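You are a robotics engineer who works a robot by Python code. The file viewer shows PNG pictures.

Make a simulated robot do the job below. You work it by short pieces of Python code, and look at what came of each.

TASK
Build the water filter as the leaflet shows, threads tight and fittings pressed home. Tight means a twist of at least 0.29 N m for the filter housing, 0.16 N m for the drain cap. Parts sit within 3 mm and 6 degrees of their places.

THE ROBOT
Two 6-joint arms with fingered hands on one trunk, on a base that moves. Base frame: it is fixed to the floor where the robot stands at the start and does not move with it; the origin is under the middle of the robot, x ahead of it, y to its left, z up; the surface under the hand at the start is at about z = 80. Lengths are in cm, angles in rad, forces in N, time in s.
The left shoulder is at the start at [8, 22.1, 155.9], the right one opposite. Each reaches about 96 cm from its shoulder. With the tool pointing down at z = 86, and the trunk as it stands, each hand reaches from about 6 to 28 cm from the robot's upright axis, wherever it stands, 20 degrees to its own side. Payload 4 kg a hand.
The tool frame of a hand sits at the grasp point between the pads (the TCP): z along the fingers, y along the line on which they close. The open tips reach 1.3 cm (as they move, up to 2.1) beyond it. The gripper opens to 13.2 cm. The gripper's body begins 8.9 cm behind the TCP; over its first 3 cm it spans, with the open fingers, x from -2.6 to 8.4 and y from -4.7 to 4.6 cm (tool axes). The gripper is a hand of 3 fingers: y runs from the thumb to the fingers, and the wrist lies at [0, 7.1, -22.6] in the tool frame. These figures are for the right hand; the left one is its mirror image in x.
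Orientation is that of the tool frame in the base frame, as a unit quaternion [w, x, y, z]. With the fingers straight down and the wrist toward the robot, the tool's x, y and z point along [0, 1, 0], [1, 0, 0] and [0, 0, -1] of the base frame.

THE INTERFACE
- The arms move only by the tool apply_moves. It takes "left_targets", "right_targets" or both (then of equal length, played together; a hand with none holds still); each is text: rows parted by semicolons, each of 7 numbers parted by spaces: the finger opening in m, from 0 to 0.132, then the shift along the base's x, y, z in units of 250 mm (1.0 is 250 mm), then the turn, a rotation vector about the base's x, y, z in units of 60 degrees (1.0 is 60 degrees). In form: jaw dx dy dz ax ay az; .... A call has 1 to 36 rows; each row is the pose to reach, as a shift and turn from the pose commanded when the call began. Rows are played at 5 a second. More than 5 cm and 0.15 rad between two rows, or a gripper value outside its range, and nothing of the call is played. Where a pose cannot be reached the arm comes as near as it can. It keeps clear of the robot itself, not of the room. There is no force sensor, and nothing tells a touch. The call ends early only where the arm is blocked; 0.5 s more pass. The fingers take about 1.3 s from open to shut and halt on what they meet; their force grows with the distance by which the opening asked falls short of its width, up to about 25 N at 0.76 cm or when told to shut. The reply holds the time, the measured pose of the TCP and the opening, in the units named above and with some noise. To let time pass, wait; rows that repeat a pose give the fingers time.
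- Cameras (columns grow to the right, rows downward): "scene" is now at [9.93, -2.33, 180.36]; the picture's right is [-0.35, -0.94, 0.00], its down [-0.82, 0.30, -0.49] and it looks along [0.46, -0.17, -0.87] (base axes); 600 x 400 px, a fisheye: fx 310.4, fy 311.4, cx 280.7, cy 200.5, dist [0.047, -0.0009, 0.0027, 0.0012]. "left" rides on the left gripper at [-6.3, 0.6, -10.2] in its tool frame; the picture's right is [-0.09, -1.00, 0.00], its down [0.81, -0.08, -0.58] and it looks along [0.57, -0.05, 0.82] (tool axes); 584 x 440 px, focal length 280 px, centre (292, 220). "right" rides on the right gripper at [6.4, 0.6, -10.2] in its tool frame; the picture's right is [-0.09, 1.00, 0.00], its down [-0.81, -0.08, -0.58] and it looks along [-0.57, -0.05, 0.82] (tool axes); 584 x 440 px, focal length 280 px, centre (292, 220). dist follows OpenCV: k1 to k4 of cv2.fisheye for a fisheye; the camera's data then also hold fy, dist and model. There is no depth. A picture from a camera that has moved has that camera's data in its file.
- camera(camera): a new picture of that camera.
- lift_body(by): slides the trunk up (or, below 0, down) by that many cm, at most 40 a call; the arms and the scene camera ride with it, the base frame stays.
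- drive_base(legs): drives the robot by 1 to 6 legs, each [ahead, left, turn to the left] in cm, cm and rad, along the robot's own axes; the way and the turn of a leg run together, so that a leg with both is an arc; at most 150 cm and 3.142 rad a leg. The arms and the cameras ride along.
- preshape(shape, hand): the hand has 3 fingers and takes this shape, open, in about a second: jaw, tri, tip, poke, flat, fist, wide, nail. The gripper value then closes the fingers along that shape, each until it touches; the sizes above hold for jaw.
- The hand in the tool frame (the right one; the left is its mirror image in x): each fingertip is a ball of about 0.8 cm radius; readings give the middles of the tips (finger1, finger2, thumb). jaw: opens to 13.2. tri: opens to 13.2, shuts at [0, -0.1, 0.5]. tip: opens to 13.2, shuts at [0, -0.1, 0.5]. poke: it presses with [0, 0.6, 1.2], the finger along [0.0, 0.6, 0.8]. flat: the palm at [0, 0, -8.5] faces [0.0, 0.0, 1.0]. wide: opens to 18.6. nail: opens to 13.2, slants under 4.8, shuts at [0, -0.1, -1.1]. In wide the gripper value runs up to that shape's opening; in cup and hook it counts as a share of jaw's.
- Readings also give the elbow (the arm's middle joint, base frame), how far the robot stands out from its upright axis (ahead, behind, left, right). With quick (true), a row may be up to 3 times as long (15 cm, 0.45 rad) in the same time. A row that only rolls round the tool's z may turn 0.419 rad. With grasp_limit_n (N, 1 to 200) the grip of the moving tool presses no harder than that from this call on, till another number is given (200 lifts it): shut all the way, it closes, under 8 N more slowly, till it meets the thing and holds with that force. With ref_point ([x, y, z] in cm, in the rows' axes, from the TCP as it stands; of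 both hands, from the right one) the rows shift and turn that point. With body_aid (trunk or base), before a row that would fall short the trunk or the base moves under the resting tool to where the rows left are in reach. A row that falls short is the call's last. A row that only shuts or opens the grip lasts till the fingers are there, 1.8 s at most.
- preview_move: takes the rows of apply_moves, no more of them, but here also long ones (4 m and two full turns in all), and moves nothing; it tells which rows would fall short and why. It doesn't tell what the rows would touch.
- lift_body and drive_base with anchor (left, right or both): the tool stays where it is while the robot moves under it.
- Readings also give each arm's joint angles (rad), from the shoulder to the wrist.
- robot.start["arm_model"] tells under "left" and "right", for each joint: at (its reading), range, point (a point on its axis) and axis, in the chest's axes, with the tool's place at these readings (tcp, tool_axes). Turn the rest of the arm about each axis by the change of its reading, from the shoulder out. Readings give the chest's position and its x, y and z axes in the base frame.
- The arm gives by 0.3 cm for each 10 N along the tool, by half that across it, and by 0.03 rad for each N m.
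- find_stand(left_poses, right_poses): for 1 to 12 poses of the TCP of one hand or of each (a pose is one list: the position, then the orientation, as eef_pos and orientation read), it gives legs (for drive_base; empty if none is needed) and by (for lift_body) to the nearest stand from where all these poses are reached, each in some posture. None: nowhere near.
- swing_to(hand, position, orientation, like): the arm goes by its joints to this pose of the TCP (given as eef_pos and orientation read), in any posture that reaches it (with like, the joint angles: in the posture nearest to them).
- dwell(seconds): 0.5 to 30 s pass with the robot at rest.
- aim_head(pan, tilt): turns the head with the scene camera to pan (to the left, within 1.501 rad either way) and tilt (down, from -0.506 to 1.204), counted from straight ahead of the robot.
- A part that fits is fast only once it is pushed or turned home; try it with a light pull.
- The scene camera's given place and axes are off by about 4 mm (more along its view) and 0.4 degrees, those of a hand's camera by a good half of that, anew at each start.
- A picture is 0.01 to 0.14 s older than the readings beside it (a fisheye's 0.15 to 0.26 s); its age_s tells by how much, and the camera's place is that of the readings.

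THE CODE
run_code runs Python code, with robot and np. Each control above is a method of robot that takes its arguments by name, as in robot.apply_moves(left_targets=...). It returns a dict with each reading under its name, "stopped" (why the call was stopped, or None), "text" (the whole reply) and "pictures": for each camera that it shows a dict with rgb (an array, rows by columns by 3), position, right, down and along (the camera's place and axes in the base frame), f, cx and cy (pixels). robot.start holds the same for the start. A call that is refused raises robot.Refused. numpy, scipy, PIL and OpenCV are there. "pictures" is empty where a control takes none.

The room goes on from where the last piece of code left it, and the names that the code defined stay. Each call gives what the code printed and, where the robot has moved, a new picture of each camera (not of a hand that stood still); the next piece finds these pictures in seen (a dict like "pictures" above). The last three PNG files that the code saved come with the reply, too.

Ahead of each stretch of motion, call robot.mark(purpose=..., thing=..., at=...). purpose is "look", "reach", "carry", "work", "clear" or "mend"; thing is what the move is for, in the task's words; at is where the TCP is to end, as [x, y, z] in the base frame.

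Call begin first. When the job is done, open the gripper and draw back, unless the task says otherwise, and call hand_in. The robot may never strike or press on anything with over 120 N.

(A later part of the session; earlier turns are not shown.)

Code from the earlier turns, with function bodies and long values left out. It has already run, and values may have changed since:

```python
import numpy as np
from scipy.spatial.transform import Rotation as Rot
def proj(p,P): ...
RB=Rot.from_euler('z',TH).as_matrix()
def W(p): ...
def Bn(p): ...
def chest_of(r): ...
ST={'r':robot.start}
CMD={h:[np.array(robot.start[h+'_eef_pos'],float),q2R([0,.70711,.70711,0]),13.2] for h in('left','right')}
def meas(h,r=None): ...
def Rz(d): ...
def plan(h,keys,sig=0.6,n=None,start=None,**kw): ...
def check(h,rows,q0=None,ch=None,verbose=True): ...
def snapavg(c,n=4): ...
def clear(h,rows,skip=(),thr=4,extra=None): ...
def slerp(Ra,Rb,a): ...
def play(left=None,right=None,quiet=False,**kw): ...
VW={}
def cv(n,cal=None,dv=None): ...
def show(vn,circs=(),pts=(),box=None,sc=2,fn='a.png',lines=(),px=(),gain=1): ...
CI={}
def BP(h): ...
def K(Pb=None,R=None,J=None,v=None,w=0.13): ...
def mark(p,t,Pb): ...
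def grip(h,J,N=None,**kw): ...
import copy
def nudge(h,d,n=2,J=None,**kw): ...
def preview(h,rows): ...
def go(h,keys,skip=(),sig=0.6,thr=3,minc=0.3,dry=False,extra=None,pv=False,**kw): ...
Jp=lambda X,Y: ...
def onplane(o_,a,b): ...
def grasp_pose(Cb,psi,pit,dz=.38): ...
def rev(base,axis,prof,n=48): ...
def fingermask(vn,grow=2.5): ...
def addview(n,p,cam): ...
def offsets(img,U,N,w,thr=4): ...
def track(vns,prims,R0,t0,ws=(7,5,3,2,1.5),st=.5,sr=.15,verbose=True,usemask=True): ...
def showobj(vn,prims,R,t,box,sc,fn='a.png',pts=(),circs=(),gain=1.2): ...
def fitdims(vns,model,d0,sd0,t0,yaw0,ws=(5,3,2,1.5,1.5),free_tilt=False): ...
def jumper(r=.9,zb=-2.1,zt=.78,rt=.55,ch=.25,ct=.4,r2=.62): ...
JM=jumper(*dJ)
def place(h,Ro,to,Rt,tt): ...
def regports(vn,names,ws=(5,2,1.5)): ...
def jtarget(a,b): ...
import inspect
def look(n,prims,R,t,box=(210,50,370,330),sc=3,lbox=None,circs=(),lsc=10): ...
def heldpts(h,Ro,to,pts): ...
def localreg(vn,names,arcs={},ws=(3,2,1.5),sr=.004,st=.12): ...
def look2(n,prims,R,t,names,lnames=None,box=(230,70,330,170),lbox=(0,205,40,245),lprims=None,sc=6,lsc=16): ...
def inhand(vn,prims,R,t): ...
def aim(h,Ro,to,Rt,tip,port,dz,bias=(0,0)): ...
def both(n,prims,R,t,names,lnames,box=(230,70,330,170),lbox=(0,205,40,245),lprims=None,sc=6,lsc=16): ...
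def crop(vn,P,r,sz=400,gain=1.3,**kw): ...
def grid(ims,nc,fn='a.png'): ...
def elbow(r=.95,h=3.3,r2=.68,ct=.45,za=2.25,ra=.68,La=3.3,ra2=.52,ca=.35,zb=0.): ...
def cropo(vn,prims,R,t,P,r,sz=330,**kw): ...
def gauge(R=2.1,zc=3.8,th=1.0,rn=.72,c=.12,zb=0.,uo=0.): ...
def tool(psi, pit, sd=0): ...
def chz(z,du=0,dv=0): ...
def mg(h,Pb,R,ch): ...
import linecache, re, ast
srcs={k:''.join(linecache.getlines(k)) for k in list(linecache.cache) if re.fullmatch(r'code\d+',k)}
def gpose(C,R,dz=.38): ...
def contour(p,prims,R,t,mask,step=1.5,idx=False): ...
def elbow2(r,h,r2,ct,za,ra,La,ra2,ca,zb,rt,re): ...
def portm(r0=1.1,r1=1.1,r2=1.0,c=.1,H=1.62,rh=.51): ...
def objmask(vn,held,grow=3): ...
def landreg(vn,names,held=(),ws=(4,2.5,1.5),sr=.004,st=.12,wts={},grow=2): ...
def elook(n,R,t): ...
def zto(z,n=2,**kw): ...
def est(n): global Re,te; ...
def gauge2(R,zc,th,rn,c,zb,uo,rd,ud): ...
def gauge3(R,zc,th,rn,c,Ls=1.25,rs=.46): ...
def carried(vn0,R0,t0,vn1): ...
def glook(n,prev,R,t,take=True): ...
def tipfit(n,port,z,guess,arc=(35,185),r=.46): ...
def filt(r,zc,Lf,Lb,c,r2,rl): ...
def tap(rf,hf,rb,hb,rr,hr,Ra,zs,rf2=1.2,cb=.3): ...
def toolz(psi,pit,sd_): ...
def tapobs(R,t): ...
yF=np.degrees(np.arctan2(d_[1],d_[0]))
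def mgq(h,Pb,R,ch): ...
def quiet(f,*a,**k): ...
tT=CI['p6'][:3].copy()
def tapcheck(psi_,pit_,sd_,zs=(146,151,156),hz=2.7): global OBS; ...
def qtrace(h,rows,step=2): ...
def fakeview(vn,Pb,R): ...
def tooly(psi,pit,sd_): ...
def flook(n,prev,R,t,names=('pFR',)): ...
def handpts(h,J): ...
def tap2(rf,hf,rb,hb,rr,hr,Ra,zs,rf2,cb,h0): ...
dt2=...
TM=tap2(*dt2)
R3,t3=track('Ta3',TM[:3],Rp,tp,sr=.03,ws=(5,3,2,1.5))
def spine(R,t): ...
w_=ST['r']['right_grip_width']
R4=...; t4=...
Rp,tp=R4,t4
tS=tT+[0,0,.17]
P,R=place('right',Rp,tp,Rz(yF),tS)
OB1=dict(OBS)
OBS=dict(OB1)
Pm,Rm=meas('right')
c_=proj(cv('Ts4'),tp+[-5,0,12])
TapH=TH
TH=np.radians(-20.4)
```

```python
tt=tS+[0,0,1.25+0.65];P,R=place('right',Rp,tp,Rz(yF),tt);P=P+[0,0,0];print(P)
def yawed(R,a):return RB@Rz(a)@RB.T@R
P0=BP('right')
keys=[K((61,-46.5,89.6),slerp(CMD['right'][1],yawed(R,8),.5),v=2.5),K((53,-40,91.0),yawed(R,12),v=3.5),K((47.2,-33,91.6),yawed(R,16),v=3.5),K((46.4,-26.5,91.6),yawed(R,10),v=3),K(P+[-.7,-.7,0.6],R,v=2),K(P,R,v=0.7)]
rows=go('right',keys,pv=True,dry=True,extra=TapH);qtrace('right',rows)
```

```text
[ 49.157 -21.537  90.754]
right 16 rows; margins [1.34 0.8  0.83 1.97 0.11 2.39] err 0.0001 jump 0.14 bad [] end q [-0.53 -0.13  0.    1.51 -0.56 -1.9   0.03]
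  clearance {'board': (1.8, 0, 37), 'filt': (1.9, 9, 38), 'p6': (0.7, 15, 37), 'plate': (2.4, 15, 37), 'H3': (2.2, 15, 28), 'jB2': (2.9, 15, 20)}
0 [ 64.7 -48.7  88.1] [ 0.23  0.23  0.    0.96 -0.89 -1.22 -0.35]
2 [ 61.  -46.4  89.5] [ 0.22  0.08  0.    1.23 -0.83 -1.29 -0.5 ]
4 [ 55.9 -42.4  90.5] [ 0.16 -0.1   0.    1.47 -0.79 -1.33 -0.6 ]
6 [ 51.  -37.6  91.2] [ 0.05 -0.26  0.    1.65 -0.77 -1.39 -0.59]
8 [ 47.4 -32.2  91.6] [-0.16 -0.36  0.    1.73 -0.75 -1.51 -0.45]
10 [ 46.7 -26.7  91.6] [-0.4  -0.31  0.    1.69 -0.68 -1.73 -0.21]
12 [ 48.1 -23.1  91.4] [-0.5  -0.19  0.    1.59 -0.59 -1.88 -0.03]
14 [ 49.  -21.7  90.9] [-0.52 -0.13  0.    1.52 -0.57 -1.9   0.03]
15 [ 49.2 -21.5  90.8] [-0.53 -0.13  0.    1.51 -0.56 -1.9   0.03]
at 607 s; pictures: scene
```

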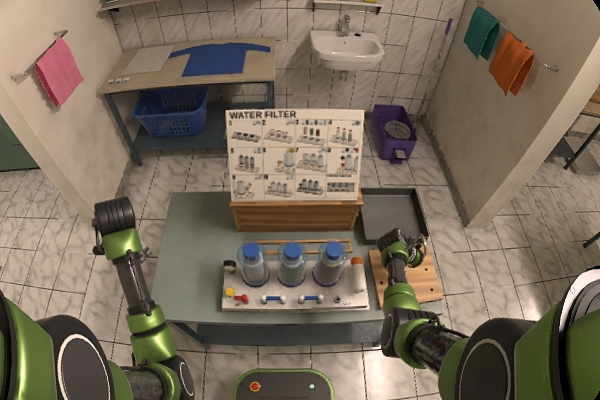

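```python
keys=[K((61,-46.5,89.6),slerp(CMD['right'][1],yawed(R,4),.5),v=2.5),K((53,-40,91.0),yawed(R,5),v=3.2),K((47.4,-33,91.6),yawed(R,6),v=3.2),K((46.6,-26.5,91.6),yawed(R,4),v=2.6),K(P+[-.7,-.7,0.6],R,v=1.8),K(P,R,v=0.7)]
TMh=[rev((0,0,0),(0,0,1),[(-.17,dt2[0]),(0,dt2[0]),(dt2[1],dt2[8])])]+TM[1:3]
def tlook(n,prev,R,t):
    addview(n,snapavg('right'),'right');addview(n+'s',snapavg('scene',8),'scene')
    R,t=carried(prev,R,t,n);R,t=track(n,TMh,R,t,ws=(4,2.5,1.5),sr=.03,st=.2,verbose=False)
    d0=copy.deepcopy(VW[n]);U=landreg(n,['p6'],[(TMh+[rev((0,0,0),(0,0,1),[(-1.45,.46),(0,.46)])],R,t)],st=.08);VW['tmp']=d0;R,t=carried('tmp',R,t,n);VW.pop('tmp')
    print(n,'t',np.round(t,2),'rot',np.round(np.degrees(Rot.from_matrix(R).as_rotvec()),1),'tip',np.round(t+R@[0,0,-1.42]-CI['p6'][:3],2),'cam z %.2f cmd z %.2f'%(cv(n)['position'][2],BP('right')[2]))
    C=contour(cv(n),TMh,R,t,fingermask(n),2.0)[2]
    grid([crop(n,t+[0,0,1.5],5.5,640,px=[U,C],gain=1.2),crop(n,CI['p6'][:3]+[0,0,.3],2.4,640,px=[U[::3],C],gain=1.4)],2)
    crop(n+'s',t+[-3,0,14],9,600,px=[proj(cv(n+'s'),spine(R,t))],gain=1.2).save('b.png');return R,t
if go('right',keys,pv=True,extra=TapH):
    Rp,tp=tlook('Ta5','Ta4',Rp,tp)
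```

```text
right 17 rows; margins [1.34 0.85 0.87 1.97 0.11 2.49] err 0.0000 jump 0.13 bad [] end q [-0.53 -0.13  0.    1.51 -0.56 -1.9   0.03]
  clearance {'board': (1.8, 0, 37), 'filt': (1.7, 10, 38), 'p6': (0.7, 16, 37), 'plate': (2.4, 16, 37), 'H3': (2.2, 16, 28), 'jB2': (2.9, 16, 20)}
  right at [ 49.3  -21.31  90.65] err [ 0.14  0.23 -0.1 ] rot [-0.1 -0.4  0.6] grip 1.41 q [-0.534, -0.134, 0.0, 1.522, -0.569, -1.888, 0.035]
   Ta5 dv [-0.035  0.008  0.117 -0.001 -0.001 -0.   ] [('p6', 236, 0.26)]
Ta5 t [ 49.59 -21.49  87.91] rot [-1.3 -2.1  0.3] tip [ 0.17 -0.25  0.86] cam z 95.50 cmd z 90.75
at 610 s; pictures: scene, right, a.png, b.png
```

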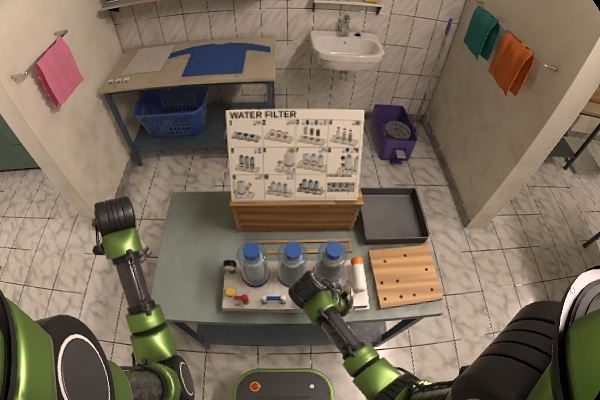

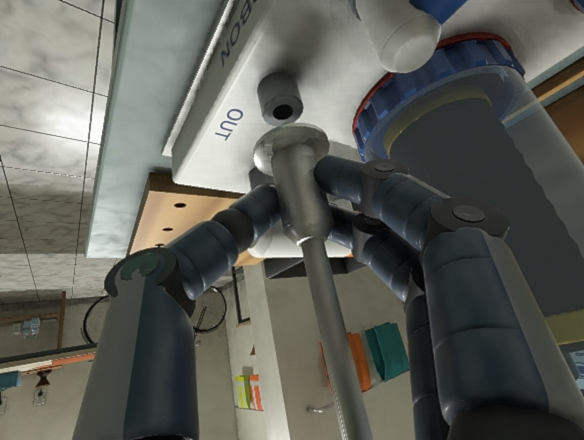

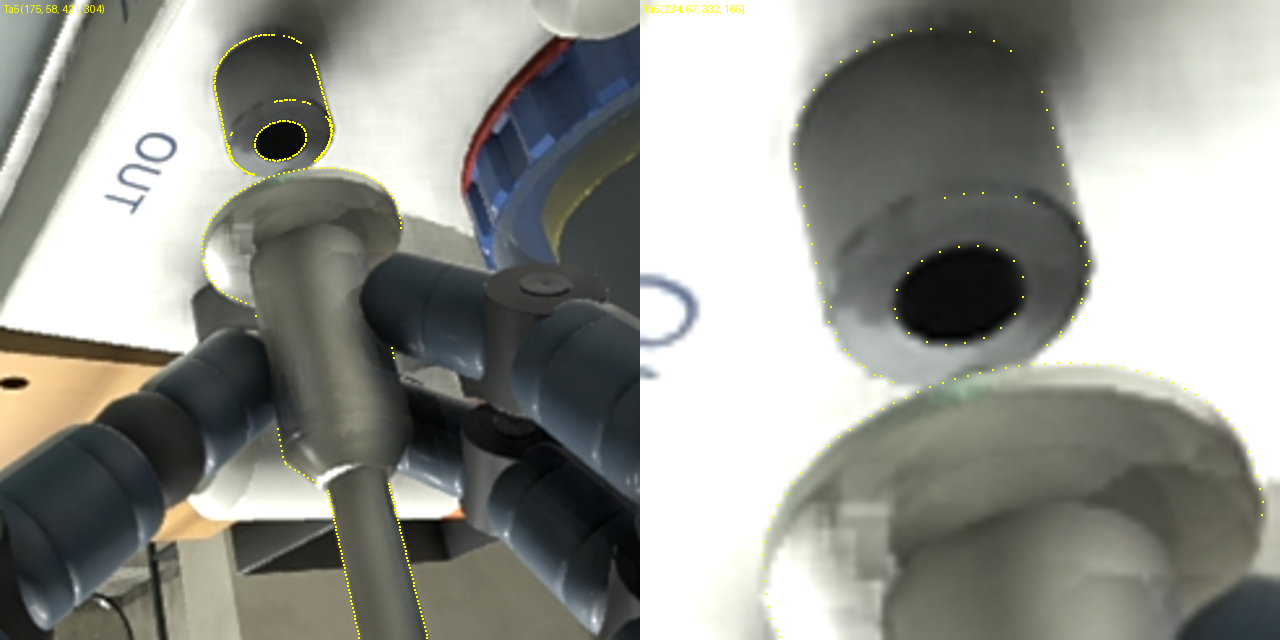

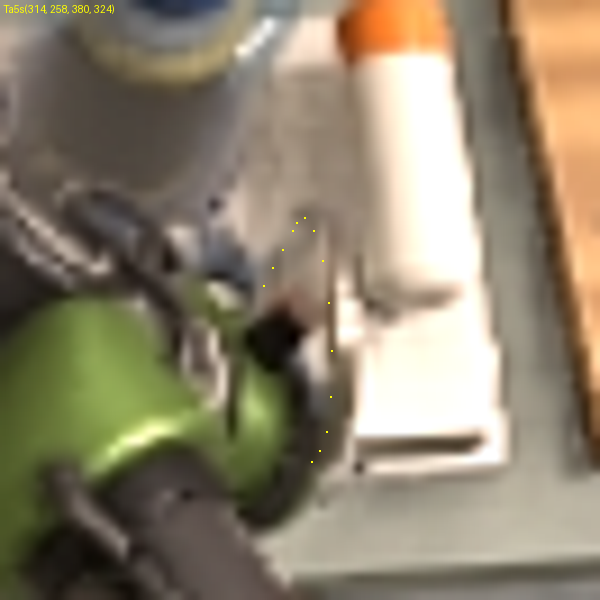

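```python
def tap3(rf,hf,rb,hb,rr,rf2,cb,hr):
    return [rev((0,0,0),(0,0,1),[(-hr,rf),(0,rf),(hf,rf2)]),rev((0,0,0),(0,0,1),[(hf,rb),(hb-cb,rb),(hb,rb-cb)]),rev((0,0,0),(0,0,1),[(hb,rr),(14.8,rr)],n=24)]
ta,Ra_,d3=fitdims(['E1','Ga1','Fi1','Fi6','Ta0','Ta1','Ta2'],tap3,[1.79,.586,1.049,4.277,.467,1.19,.39,.19],[.05,.1,.05,.1,.05,.1,.1,.03],[65.74,-49.1,82.16],2.6,ws=(1.5,1.2,1.2),free_tilt=True)
TMh=tap3(*d3)
for v_,R_,t_ in(('Ta1',Ra_,ta),('Ta2',Ra_,ta),('Ta3',R3,t3),('Ta4',R4,t4),('Ta5',Rp,tp)):
    R_,t_=track(v_,TMh,R_,t_,ws=(2,1.5,1.2),sr=.03);print('     tip',np.round(t_+R_@[0,0,-1.44],2))
Rp,tp=R_,t_
print('tip-hole',np.round(tp+Rp@[0,0,-1.44]-CI['p6'][:3],2),'ray',np.round((CI['p6'][:3]-cv('Ta5')['position'])/np.linalg.norm(CI['p6'][:3]-cv('Ta5')['position']),2))
# second opinion on the camera's place, from the seated jumper B and the filter
track('Ta5',JM,Rz(-.2),np.array([49.51,-12.28,87.8]),ws=(3,2,1.5),sr=.002)
c_=proj(cv('K8l'),CI['p6'][:3]);addview('Ta5l',snapavg('left',4),'left');print(proj(cv('Ta5l'),CI['p6'][:3]))
```

```text
t [ 65.74 -49.09  82.18] yaw [ 3.2 -0.   0. ] dims [1.792 0.525 1.051 4.285 0.466 1.143 0.397 0.189] shifts [ 0.05 -0.04  0.06 -0.09  0.11  0.01  0.11 -0.05 -0.23  0.06  0.04  0.   -0.02 -0.02] n 1936 med 0.18
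['Ta1'] t [ 65.84 -49.14  82.12] rot [-0.2 -0.1  3.1] n 406 med 0.17 mean -0.02
     tip [ 65.84 -49.15  80.68]
['Ta2'] t [ 65.71 -49.09  82.17] rot [0.1 0.1 3.3] n 457 med 0.17 mean 0.02
     tip [ 65.71 -49.09  80.73]
['Ta3'] t [ 65.74 -49.04  82.24] rot [-2.9 -1.8  2.6] n 395 med 0.16 mean 0.02
     tip [ 65.79 -49.11  80.8 ]
['Ta4'] t [ 65.85 -49.14  84.97] rot [-6.2 -4.9  2. ] n 412 med 0.12 mean 0.01
     tip [ 65.97 -49.3   83.54]
['Ta5'] t [ 49.61 -21.51  87.91] rot [-1.6 -2.4  0.4] n 424 med 0.18 mean 0.03
     tip [ 49.67 -21.55  86.48]
tip-hole [ 0.19 -0.27  0.85] ray [ 0.52 -0.53 -0.68]
['Ta5'] t [ 49.6  -12.32  87.69] rot [-0.   0.  -0.2] n 121 med 0.24 mean 0.11
[-14.989 240.785]
at 610 s; pictures: none, as the robot has not moved
```

```python
PM=[rev((0,0,0),(0,0,1),[(-1.58,1.02),(-.06,1.02)]),rev((0,0,0),(0,0,1),[(0,.99)]),rev((0,0,0),(0,0,1),[(0,.50)])]
exec(inspect.getsource(tlook).replace("st=.08","st=np.array([.1,.1,.03])").replace('-1.42','-1.44'))
tp=tp+[-.07,.07,.09]
(P,R),tt=aim('right',Rp,tp,Rz(-1.0),[0,0,-1.44],'p6',0.28);print(P-BP('right'))
go('right',[K(P,R,v=0.3)],skip=('p6',),pv=True)
tp=tp-[-.07,.07,.09];Rp,tp=tlook('Ta6','Ta5',Rp,tp)
track('Ta6',JM,Rz(-.2),np.array([49.51,-12.28,87.8]),ws=(3,2,1.5),sr=.002)
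```

```text
[ 0.048  0.09  -0.647]
right 4 rows; margins [1.35 1.03 1.06 2.3  0.1  2.97] err 0.0000 jump 0.02 bad [] end q [-0.5  -0.1   0.    1.48 -0.53 -1.9   0.01]
  clearance {'H3': (1.8, 3, 6), 'jB2': (2.5, 3, 20), 'jB': (2.8, 3, 20)}
  right at [ 49.45 -21.48  90.15] err [ 0.24 -0.03  0.04] rot [ 0.1 -0.3  0.4] grip 1.41 q [-0.501, -0.108, 0.0, 1.492, -0.531, -1.897, 0.014]
   Ta6 dv [-0.039  0.036  0.007 -0.001 -0.001 -0.001] [('p6', 168, 0.3)]
Ta6 t [ 49.61 -21.39  87.32] rot [ 0.4  0.3 -1.4] tip [ 0.13 -0.1   0.25] cam z 95.48 cmd z 90.11
['Ta6'] t [ 49.53 -12.29  87.87] rot [-0.   0.  -0.2] n 142 med 0.13 mean 0.02
at 611 s; pictures: scene, right, a.png, b.png
```

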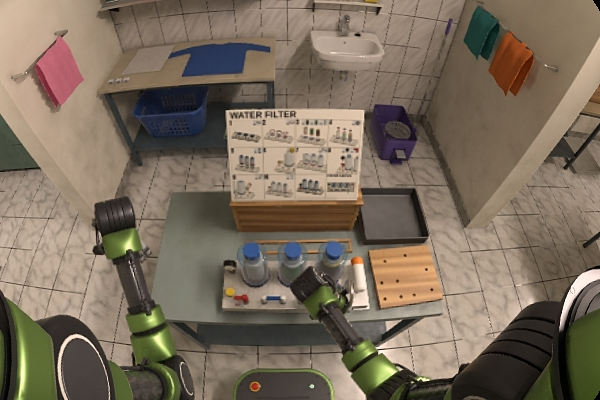

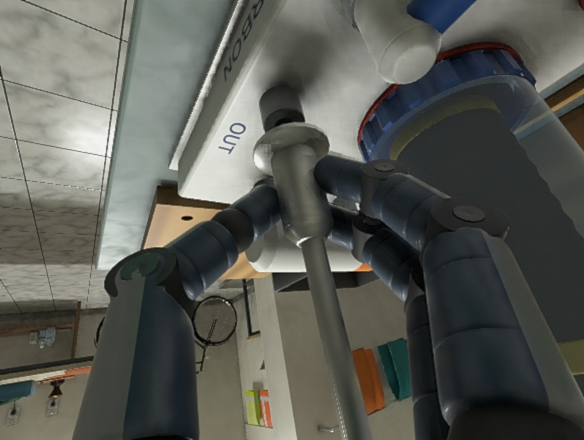

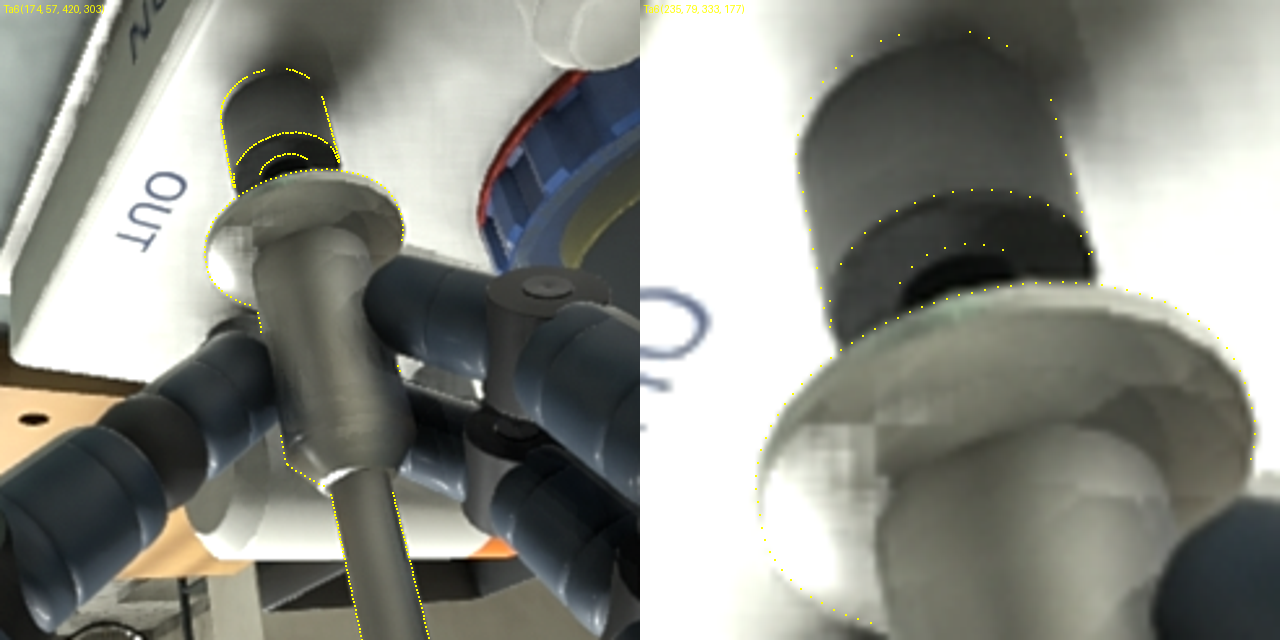

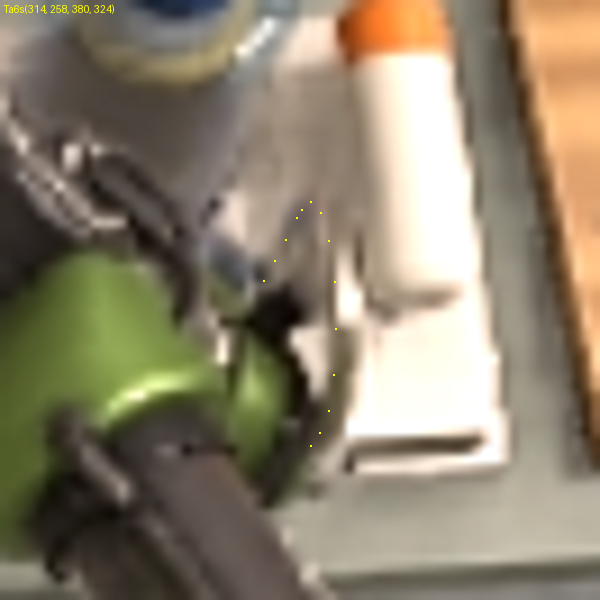

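```python
P0=BP('right');R0=CMD['right'][1]
mark('work','tap',P0+[0,0,-1.6])
play(right=[(W(P0+d),R0,0.0) for d in np.array([[-0.09,0.06,-0.08],[-0.11,0.07,-0.25],[-0.11,0.07,-0.45],[-0.11,0.07,-0.65]])])
Rp,tp=tlook('Ta7','Ta6',Rp,tp)
```

```text
right at [ 49.39 -21.28  89.42] err [ 0.29  0.1  -0.04] rot [ 0.  -0.4  0.4] grip 1.4 q [-0.506, -0.103, 0.0, 1.468, -0.525, -1.885, 0.03]
   Ta7 dv [-0.061  0.012  0.012 -0.001 -0.001 -0.   ] [('p6', 61, 0.16)]
Ta7 t [ 49.6  -21.36  86.52] rot [-0.4  0.  -1.5] tip [ 0.13 -0.1  -0.55] cam z 94.74 cmd z 89.46
at 613 s; pictures: scene, right, a.png, b.png
```

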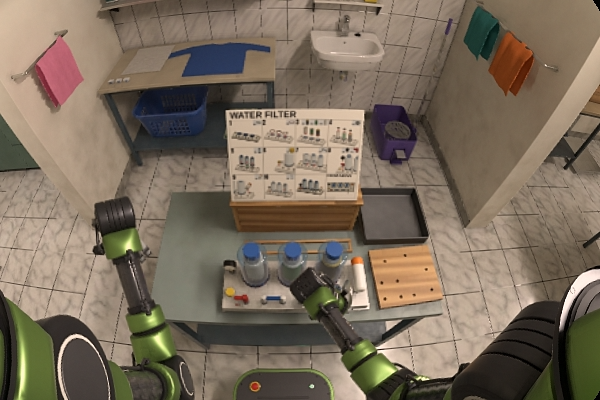

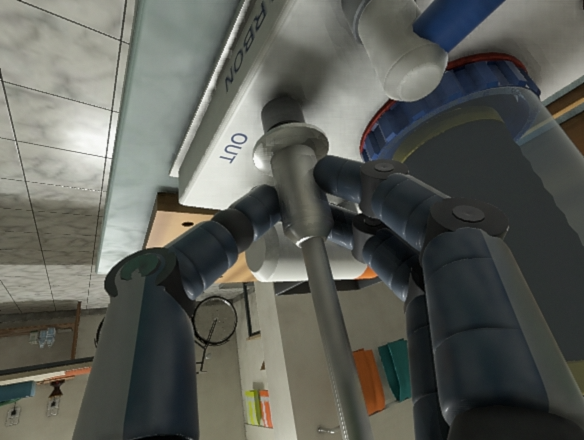

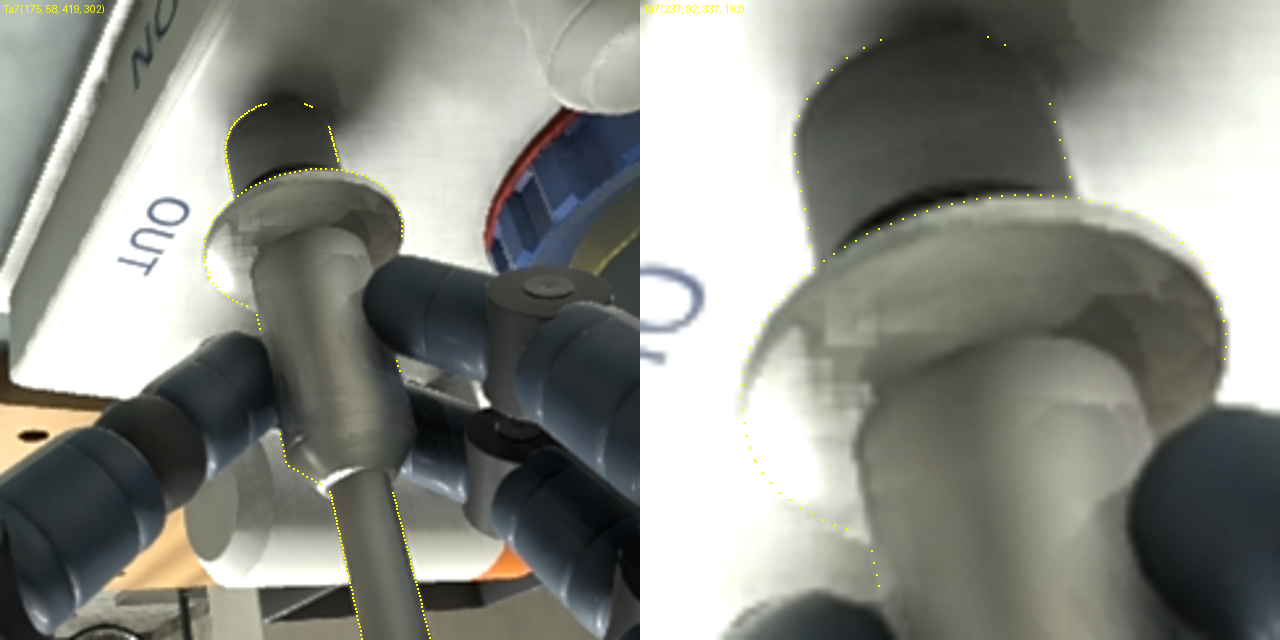

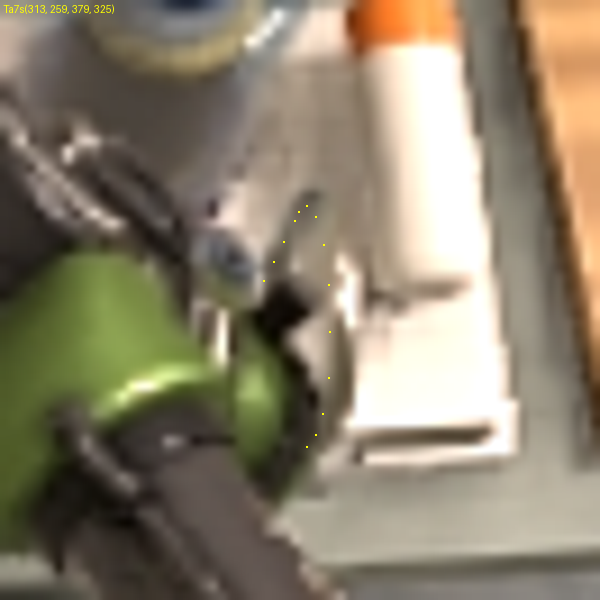

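```python
nudge('right',[0,0,-0.45],2,quiet=True)
nudge('right',[0,0,-0.78],4,grasp_limit_n=22)
Rp,tp=tlook('Ta8','Ta7',Rp,tp)
track('Ta8',JM,Rz(-.2),np.array([49.51,-12.28,87.8]),ws=(3,2,1.5),sr=.002)
```

```text
right at [ 49.31 -21.23  88.55] err [0.22 0.14 0.32] rot [-0.1 -0.4  0.3] grip 1.45 q [-0.506, -0.093, 0.0, 1.426, -0.524, -1.857, 0.047]
   Ta8 dv [ 0.068  0.027  0.008 -0.001  0.002  0.001] [('p6', 37, 0.14)]
Ta8 t [ 49.53 -21.33  85.74] rot [-0.3 -0.3 -1.3] tip [ 0.06 -0.06 -1.33] cam z 93.85 cmd z 88.23
['Ta8'] t [ 49.43 -12.21  87.85] rot [-0.1 -0.  -0.1] n 289 med 0.20 mean 0.00
at 614 s; pictures: scene, right, a.png, b.png
```

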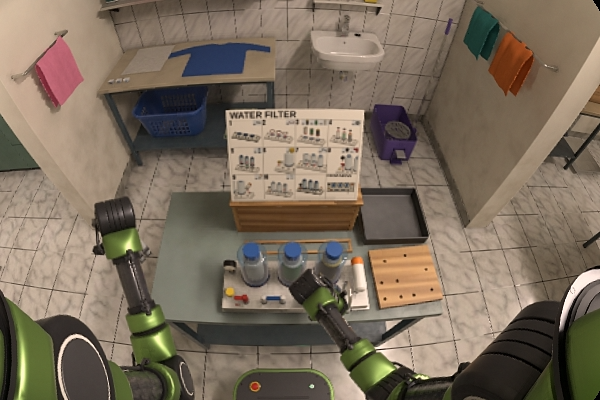

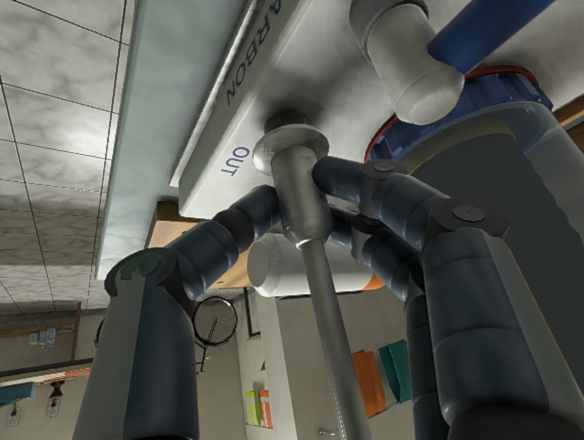

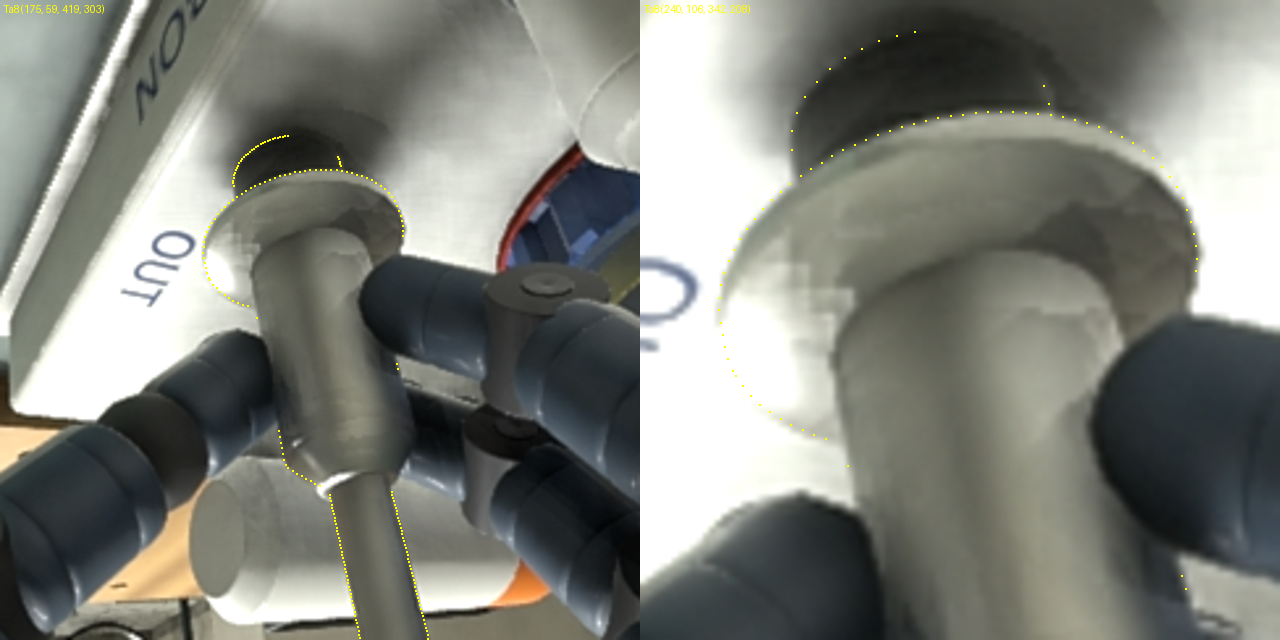

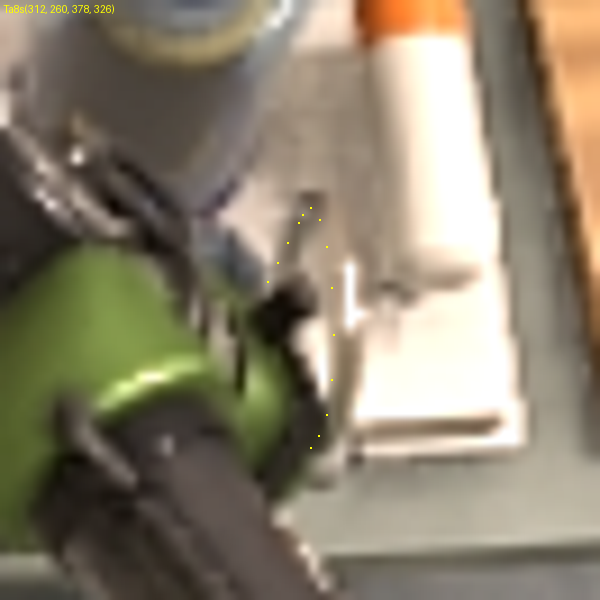

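```python
zto(88.05,2);Rp,tp=tlook('Ta9','Ta8',Rp,tp);print(Bn(meas('right')[0]-CMD['right'][0]))
zto(88.76,3);Rp,tp=tlook('Ta10','Ta9',Rp,tp);print(Bn(meas('right')[0]-CMD['right'][0]))
grid([show(n_,box=(240,95,340,195),sc=4.5,fn=None,gain=1.4) for n_ in('Ta8','Ta9','Ta10')],3,'a.png')
```

```text
Ta9 dv [-0.035  0.097  0.007 -0.003 -0.001 -0.   ] [('p6', 43, 0.55)]
Ta9 t [ 49.41 -21.43  85.81] rot [-0.4 -0.1 -1.5] tip [-0.06 -0.16 -1.26] cam z 93.86 cmd z 88.05
[0.224 0.158 0.47 ]
   Ta10 dv [-0.085  0.022  0.008 -0.001 -0.002 -0.   ] [('p6', 43, 0.14)]
Ta10 t [ 49.5  -21.31  85.79] rot [-0.1  0.3 -1.3] tip [ 0.02 -0.03 -1.27] cam z 94.03 cmd z 88.76
[ 0.276  0.049 -0.16 ]
at 616 s; pictures: scene, b.png, a.png
```

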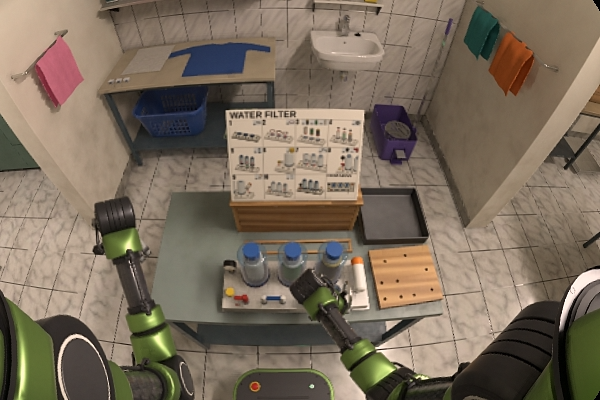

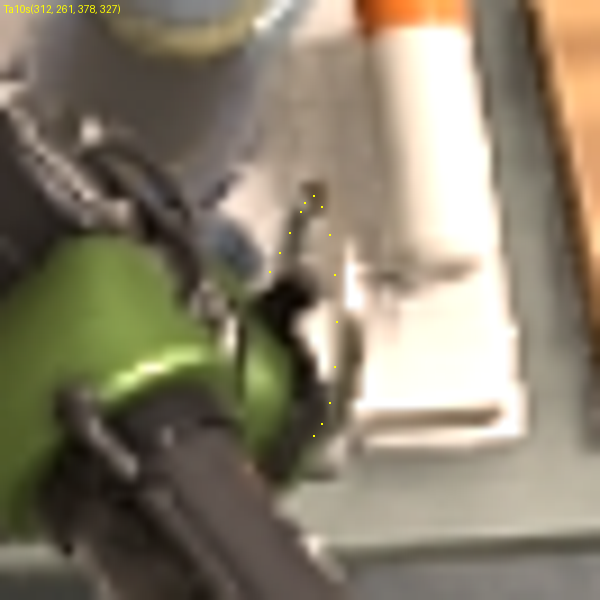

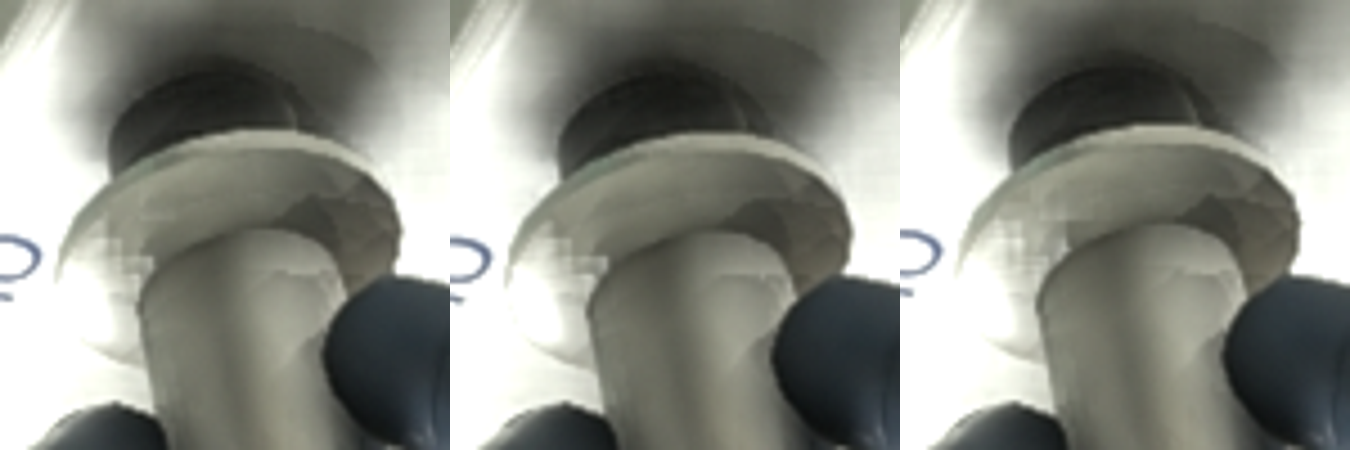

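```python
zto(88.89,1);Rp,tp=tlook('Ta11','Ta10',Rp,tp);print(Bn(meas('right')[0]-CMD['right'][0]))
for v_ in('Ta7','Ta8','Ta9','Ta10','Ta11'):
    R_,t_=track(v_,JM,Rz(-.2),np.array([49.51,-12.28,87.8]),ws=(3,2,1.5),sr=.002,verbose=False)
    R2_,t2_=track(v_,TMh,Rp,tp+[0,0,.72*(v_=='Ta7')],ws=(3,2,1.5),sr=.02,verbose=False)
    print(v_,'camera over jumper %.2f  tap over jumper %.2f'%(cv(v_)['position'][2]-t_[2],t2_[2]-t_[2]))
grid([show(n_,box=(240,95,340,195),sc=4.5,fn=None,gain=1.4) for n_ in('Ta9','Ta10','Ta11')],3,'a.png')
```

```text
Ta11 dv [-0.087  0.028  0.006 -0.001 -0.002 -0.   ] [('p6', 44, 0.14)]
Ta11 t [ 49.52 -21.32  85.78] rot [-0.1  0.1 -1.3] tip [ 0.04 -0.04 -1.29] cam z 94.07 cmd z 88.89
[ 0.266  0.045 -0.27 ]
Ta7 camera over jumper 6.98  tap over jumper -1.25
Ta8 camera over jumper 6.00  tap over jumper -2.11
Ta9 camera over jumper 5.97  tap over jumper -2.05
Ta10 camera over jumper 6.14  tap over jumper -2.11
Ta11 camera over jumper 6.18  tap over jumper -2.12
at 617 s; pictures: scene, b.png, a.png
```

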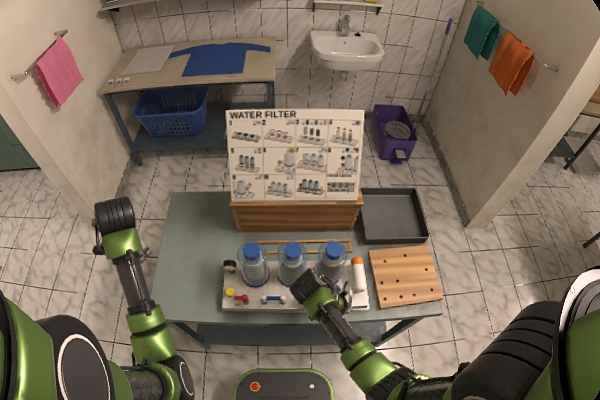

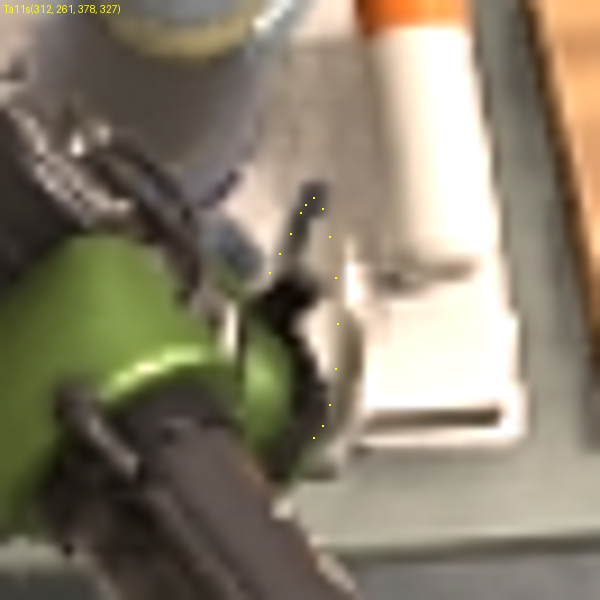

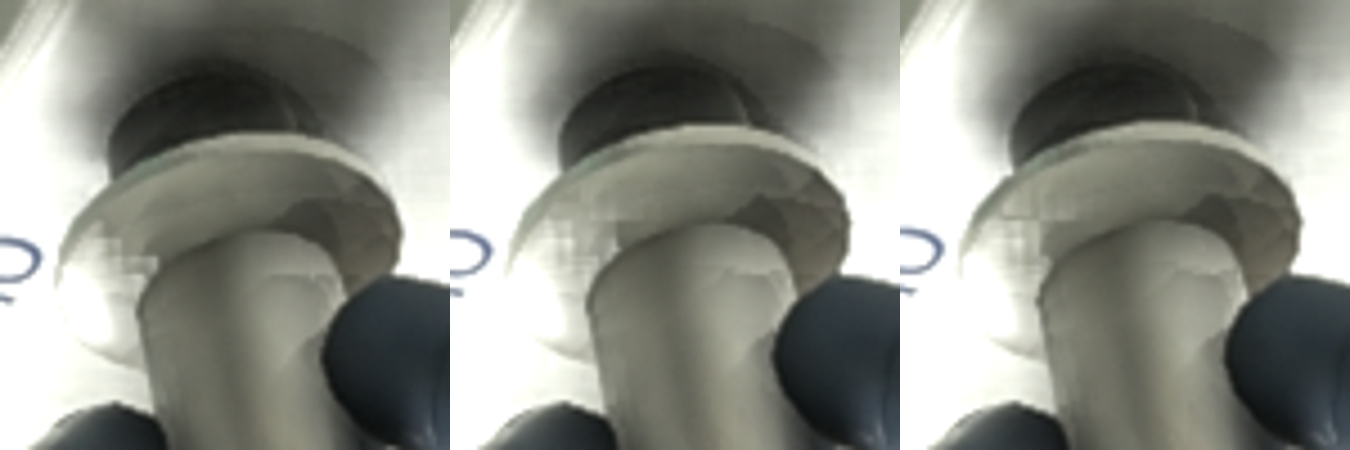

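```python
OBS.update(tapobs(Rz(1.0),tT+[0,0,.17]))
P0=BP('right')+[0,0,-0.29];R0=CMD['right'][1];E0=np.array([.26,.06,-.03]);Rb0=RB.T@R0
for a_ in(.3,.5,.7):
    d_=Rb0@np.array([a_,0,-1]);d_/=np.linalg.norm(d_);print(a_,np.round(d_,2))
    for s_ in(0,.7,1.5,3,4.5,6,8):
        c_=quiet(clear,'right',[(W(P0+E0+d_*s_),R0,3.0)],thr=2.0);print('   ',s_,{k:v[0] for k,v in c_.items()},mg('right',P0+d_*s_,R0,chest_of(ST['r'])))
```

```text
0.3 [-0.52  0.52  0.68]
    0 {'H3': 1.0, 'p6': 1.6, 'jB': 1.7, 'jB2': 1.4, 'tap0': 0.9, 'tap1': 0.5, 'tap2': 1.3, 'tap5': 1.0, 'tap6': -0.1} J6  0.14/1.43
    0.7 {'H3': 1.4, 'jB': 1.5, 'jB2': 1.2, 'tap0': 1.4, 'tap1': 0.4, 'tap2': 0.9, 'tap5': 0.9, 'tap6': -0.0} J6  0.12/1.45
    1.5 {'H3': 1.8, 'jB': 1.4, 'jB2': 1.1, 'tap0': 2.0, 'tap1': 0.5, 'tap2': 0.7, 'tap5': 0.8, 'tap6': 0.3} J6  0.10/1.48
    3 {'jB': 1.4, 'jB2': 1.1, 'tap1': 1.1, 'tap2': 0.8, 'tap5': 1.1, 'tap6': 1.1} J6  0.06/1.52
    4.5 {'jB': 1.9, 'jB2': 1.7, 'tap2': 1.4, 'tap5': 1.9, 'tap6': 1.7} J6  0.01/1.57
    6 {} J6 -0.03/1.61
    8 {} J6 -0.08/1.66
0.5 [-0.57  0.61  0.54]
    0 {'H3': 1.0, 'p6': 1.6, 'jB': 1.7, 'jB2': 1.4, 'tap0': 0.9, 'tap1': 0.5, 'tap2': 1.3, 'tap5': 1.0, 'tap6': -0.1} J6  0.14/1.43
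    0.7 {'H3': 1.4, 'jB': 1.4, 'jB2': 1.1, 'tap0': 1.3, 'tap1': 0.4, 'tap2': 0.9, 'tap5': 1.0, 'tap6': 0.1} J6  0.12/1.45
    1.5 {'H3': 1.8, 'jB': 1.2, 'jB2': 0.9, 'tap0': 1.8, 'tap1': 0.4, 'tap2': 0.8, 'tap5': 1.1, 'tap6': 0.4} J6  0.10/1.47
    3 {'jB': 0.9, 'jB2': 0.6, 'tap1': 1.0, 'tap2': 1.0, 'tap5': 1.6, 'tap6': 1.4} J6  0.06/1.51
    4.5 {'jB': 1.3, 'jB2': 1.0, 'tap2': 1.8} J6  0.02/1.54
    6 {'jB2': 2.0} J6 -0.02/1.58
    8 {} J6 -0.07/1.62
0.7 [-0.6   0.68  0.41]
    0 {'H3': 1.0, 'p6': 1.6, 'jB': 1.7, 'jB2': 1.4, 'tap0': 0.9, 'tap1': 0.5, 'tap2': 1.3, 'tap5': 1.0, 'tap6': -0.1} J6  0.14/1.43
    0.7 {'H3': 1.4, 'p6': 1.9, 'jB': 1.3, 'jB2': 1.0, 'tap0': 1.2, 'tap1': 0.4, 'tap2': 1.0, 'tap5': 1.1, 'tap6': 0.1} J6  0.12/1.45
    1.5 {'H3': 1.9, 'jB': 1.0, 'jB2': 0.7, 'tap0': 1.6, 'tap1': 0.3, 'tap2': 0.8, 'tap5': 1.3, 'tap6': 0.6} J6  0.10/1.46
    3 {'jB': 0.6, 'jB2': 0.3, 'tap1': 1.0, 'tap2': 1.2, 'tap5': 1.9, 'tap6': 1.6} J6  0.07/1.49
    4.5 {'jB': 0.8, 'jB2': 0.5} J6  0.03/1.52
    6 {'jB': 1.7, 'jB2': 1.4} J6 -0.00/1.55
    8 {} J6 -0.05/1.58
at 617 s; pictures: none, as the robot has not moved
```

```python
d_=Rb0@np.array([.45,0,-1]);d_/=np.linalg.norm(d_)
Pe=np.array([42.5,-7.5,96.0]);Re_=tooly(35,30,24)
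keys=[K(P0+d_*1.5,R0,3.0,v=0.8),K(P0+d_*4.4,R0,3.0,v=1.5),K(P0+d_*7+[0,1.2,0],slerp(R0,Re_,.35),3.4,v=2.2),K(Pe,Re_,5.0,v=3)]
rows=plan('right',keys,start=[W(P0),R0,3.0]);q_,mm_,bad_=check('right',rows);c_=clear('right',[(p_+W(E0),r_,j_) for p_,r_,j_ in rows],thr=2.5);ok_=preview('right',rows)
print([round(quiet(clear,'right',[(p_+W(E0),r_,j_)],thr=9,skip=[k for k in OBS if k not in('tap5','tap6')]).get('tap6',(9,))[0],1) for p_,r_,j_ in rows])
if ok_ and not bad_ and min(v[0] for k,v in c_.items() if k!='tap6')>=.3:
    mark('clear','tap',Pe)
    play(right=[(W(P0+[0,0,-0.1]),R0,0.0),(W(P0+[0,0,-0.05]),R0,1.9),(W(P0),R0,3.0)])
    Rp,tp=tlook('Ta12','Ta11',Rp,tp)
    play(right=rows)
```

```text
right 11 rows; margins [0.94 0.9  0.73 2.34 0.04 2.48] err 0.0000 jump 0.09 bad [] end q [-0.93 -0.25  0.    1.83 -0.25 -1.88  0.52]
  clearance {'H3': (1.1, 0, 5), 'p6': (1.8, 0, 8), 'jB': (1.0, 3, 0), 'jB2': (0.7, 3, 0), 'tap0': (1.0, 0, 8), 'tap1': (0.4, 1, 4), 'tap2': (0.7, 2, 4), 'tap5': (1.0, 1, 14), 'tap6': (-0.1, 0, 14)}
[-0.1, 0.1, 0.5, 1.3, 2.4, 3.6, 5.2, 7.1, 9, 9, 9]
  right at [ 49.22 -21.26  88.56] err [ 0.12  0.12 -0.04] rot [-0.  -0.1  0.4] grip 3.19 q [-0.504, -0.096, 0.0, 1.433, -0.52, -1.862, 0.04]
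   Ta12 dv [ 0.013  0.044  0.001 -0.001  0.     0.   ] [('p6', 34, 0.14)]
Ta12 t [ 49.53 -21.3   85.77] rot [-0.1 -0.1 -1. ] tip [ 0.06 -0.02 -1.3 ] cam z 93.90 cmd z 88.60
  right at [42.69 -7.39 95.9 ] err [ 0.19  0.11 -0.1 ] rot [-0.  -0.1  0.5] grip 4.98 q [-0.939, -0.253, 0.0, 1.833, -0.246, -1.876, 0.518]
at 621 s; pictures: scene, right, a.png, b.png
```

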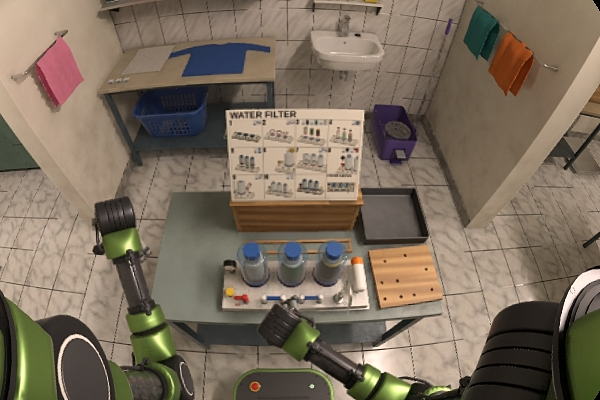

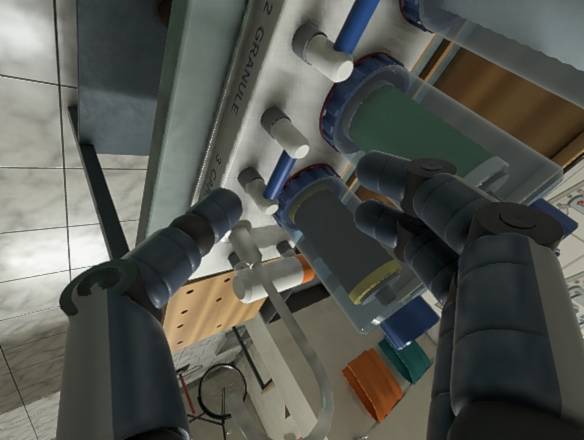

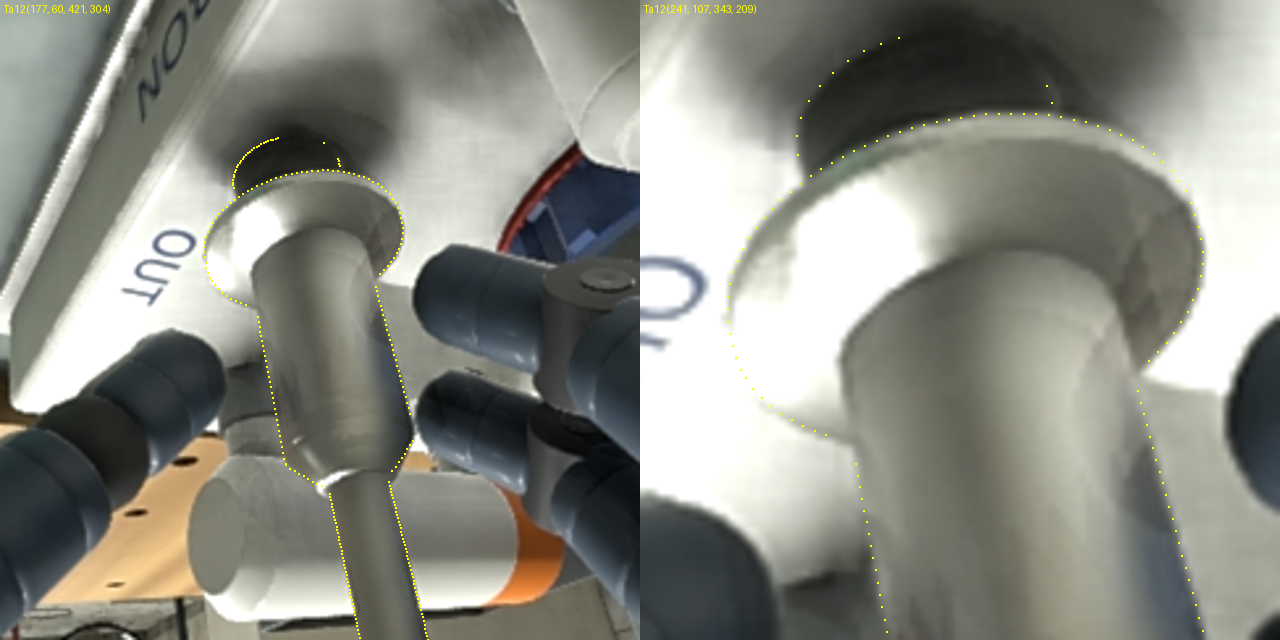

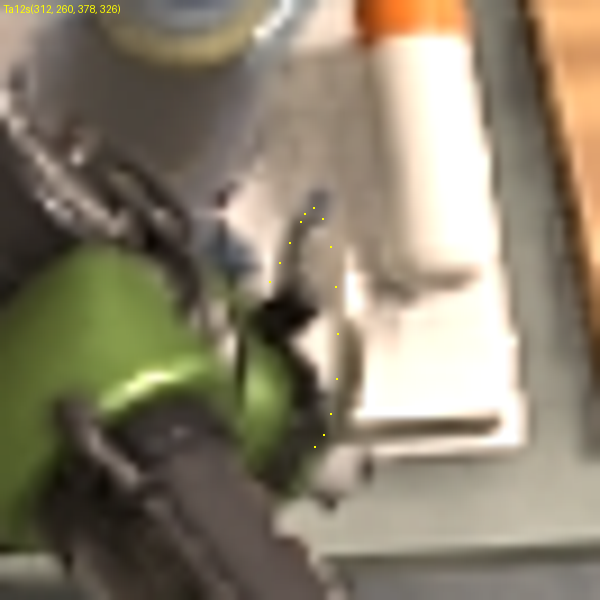

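```python
addview('Zr',snapavg('right',6),'right');addview('Zs',snapavg('scene',12),'scene');addview('Zl',snapavg('left',6),'left')
print('jumper A');track('Zr',JM,Rz(-.2),np.array([49.55,-.28,87.8]),ws=(3,2,1.5),sr=.02,st=.2)
print('jumper B');track('Zr',JM,Rz(-.2),np.array([49.51,-12.28,87.8]),ws=(3,2,1.5),sr=.02,st=.2)
TMf=TMh[:2]+TM[2:];print('tap');Rp,tp=track('Zr',TMf,Rz(0),tT+[0,0,.17],ws=(5,3,2,1.5),sr=.06,st=.1)
c_=proj(cv('Zs'),np.array([55,-8,88.]))
a_=show('Zs',box=(int(c_[0])-85,int(c_[1])-50,int(c_[0])+85,int(c_[1])+45),sc=8,fn='a.png',gain=1.1)
grid([crop('Zs',tT+[-3,0,12],8,440,px=[proj(cv('Zs'),spine(Rz(y_),tT+[0,0,.17]))],gain=1.0) for y_ in(-6,0,6)],3,'b.png')
showobj('Zr',TMf,Rp,tp,(190,190,370,440),4,fn='c.png',gain=1.4)
```

```text
jumper A
['Zr'] t [49.39 -0.24 87.84] rot [-0.1  0.4 -0. ] n 133 med 0.12 mean -0.02
jumper B
['Zr'] t [ 49.43 -12.25  87.76] rot [0.2 0.2 0.9] n 151 med 0.21 mean -0.05
tap
['Zr'] t [ 49.41 -21.3   85.8 ] rot [-0.2 -0.1 -2.1] n 283 med 0.18 mean -0.04
at 621 s; pictures: a.png, b.png, c.png
```

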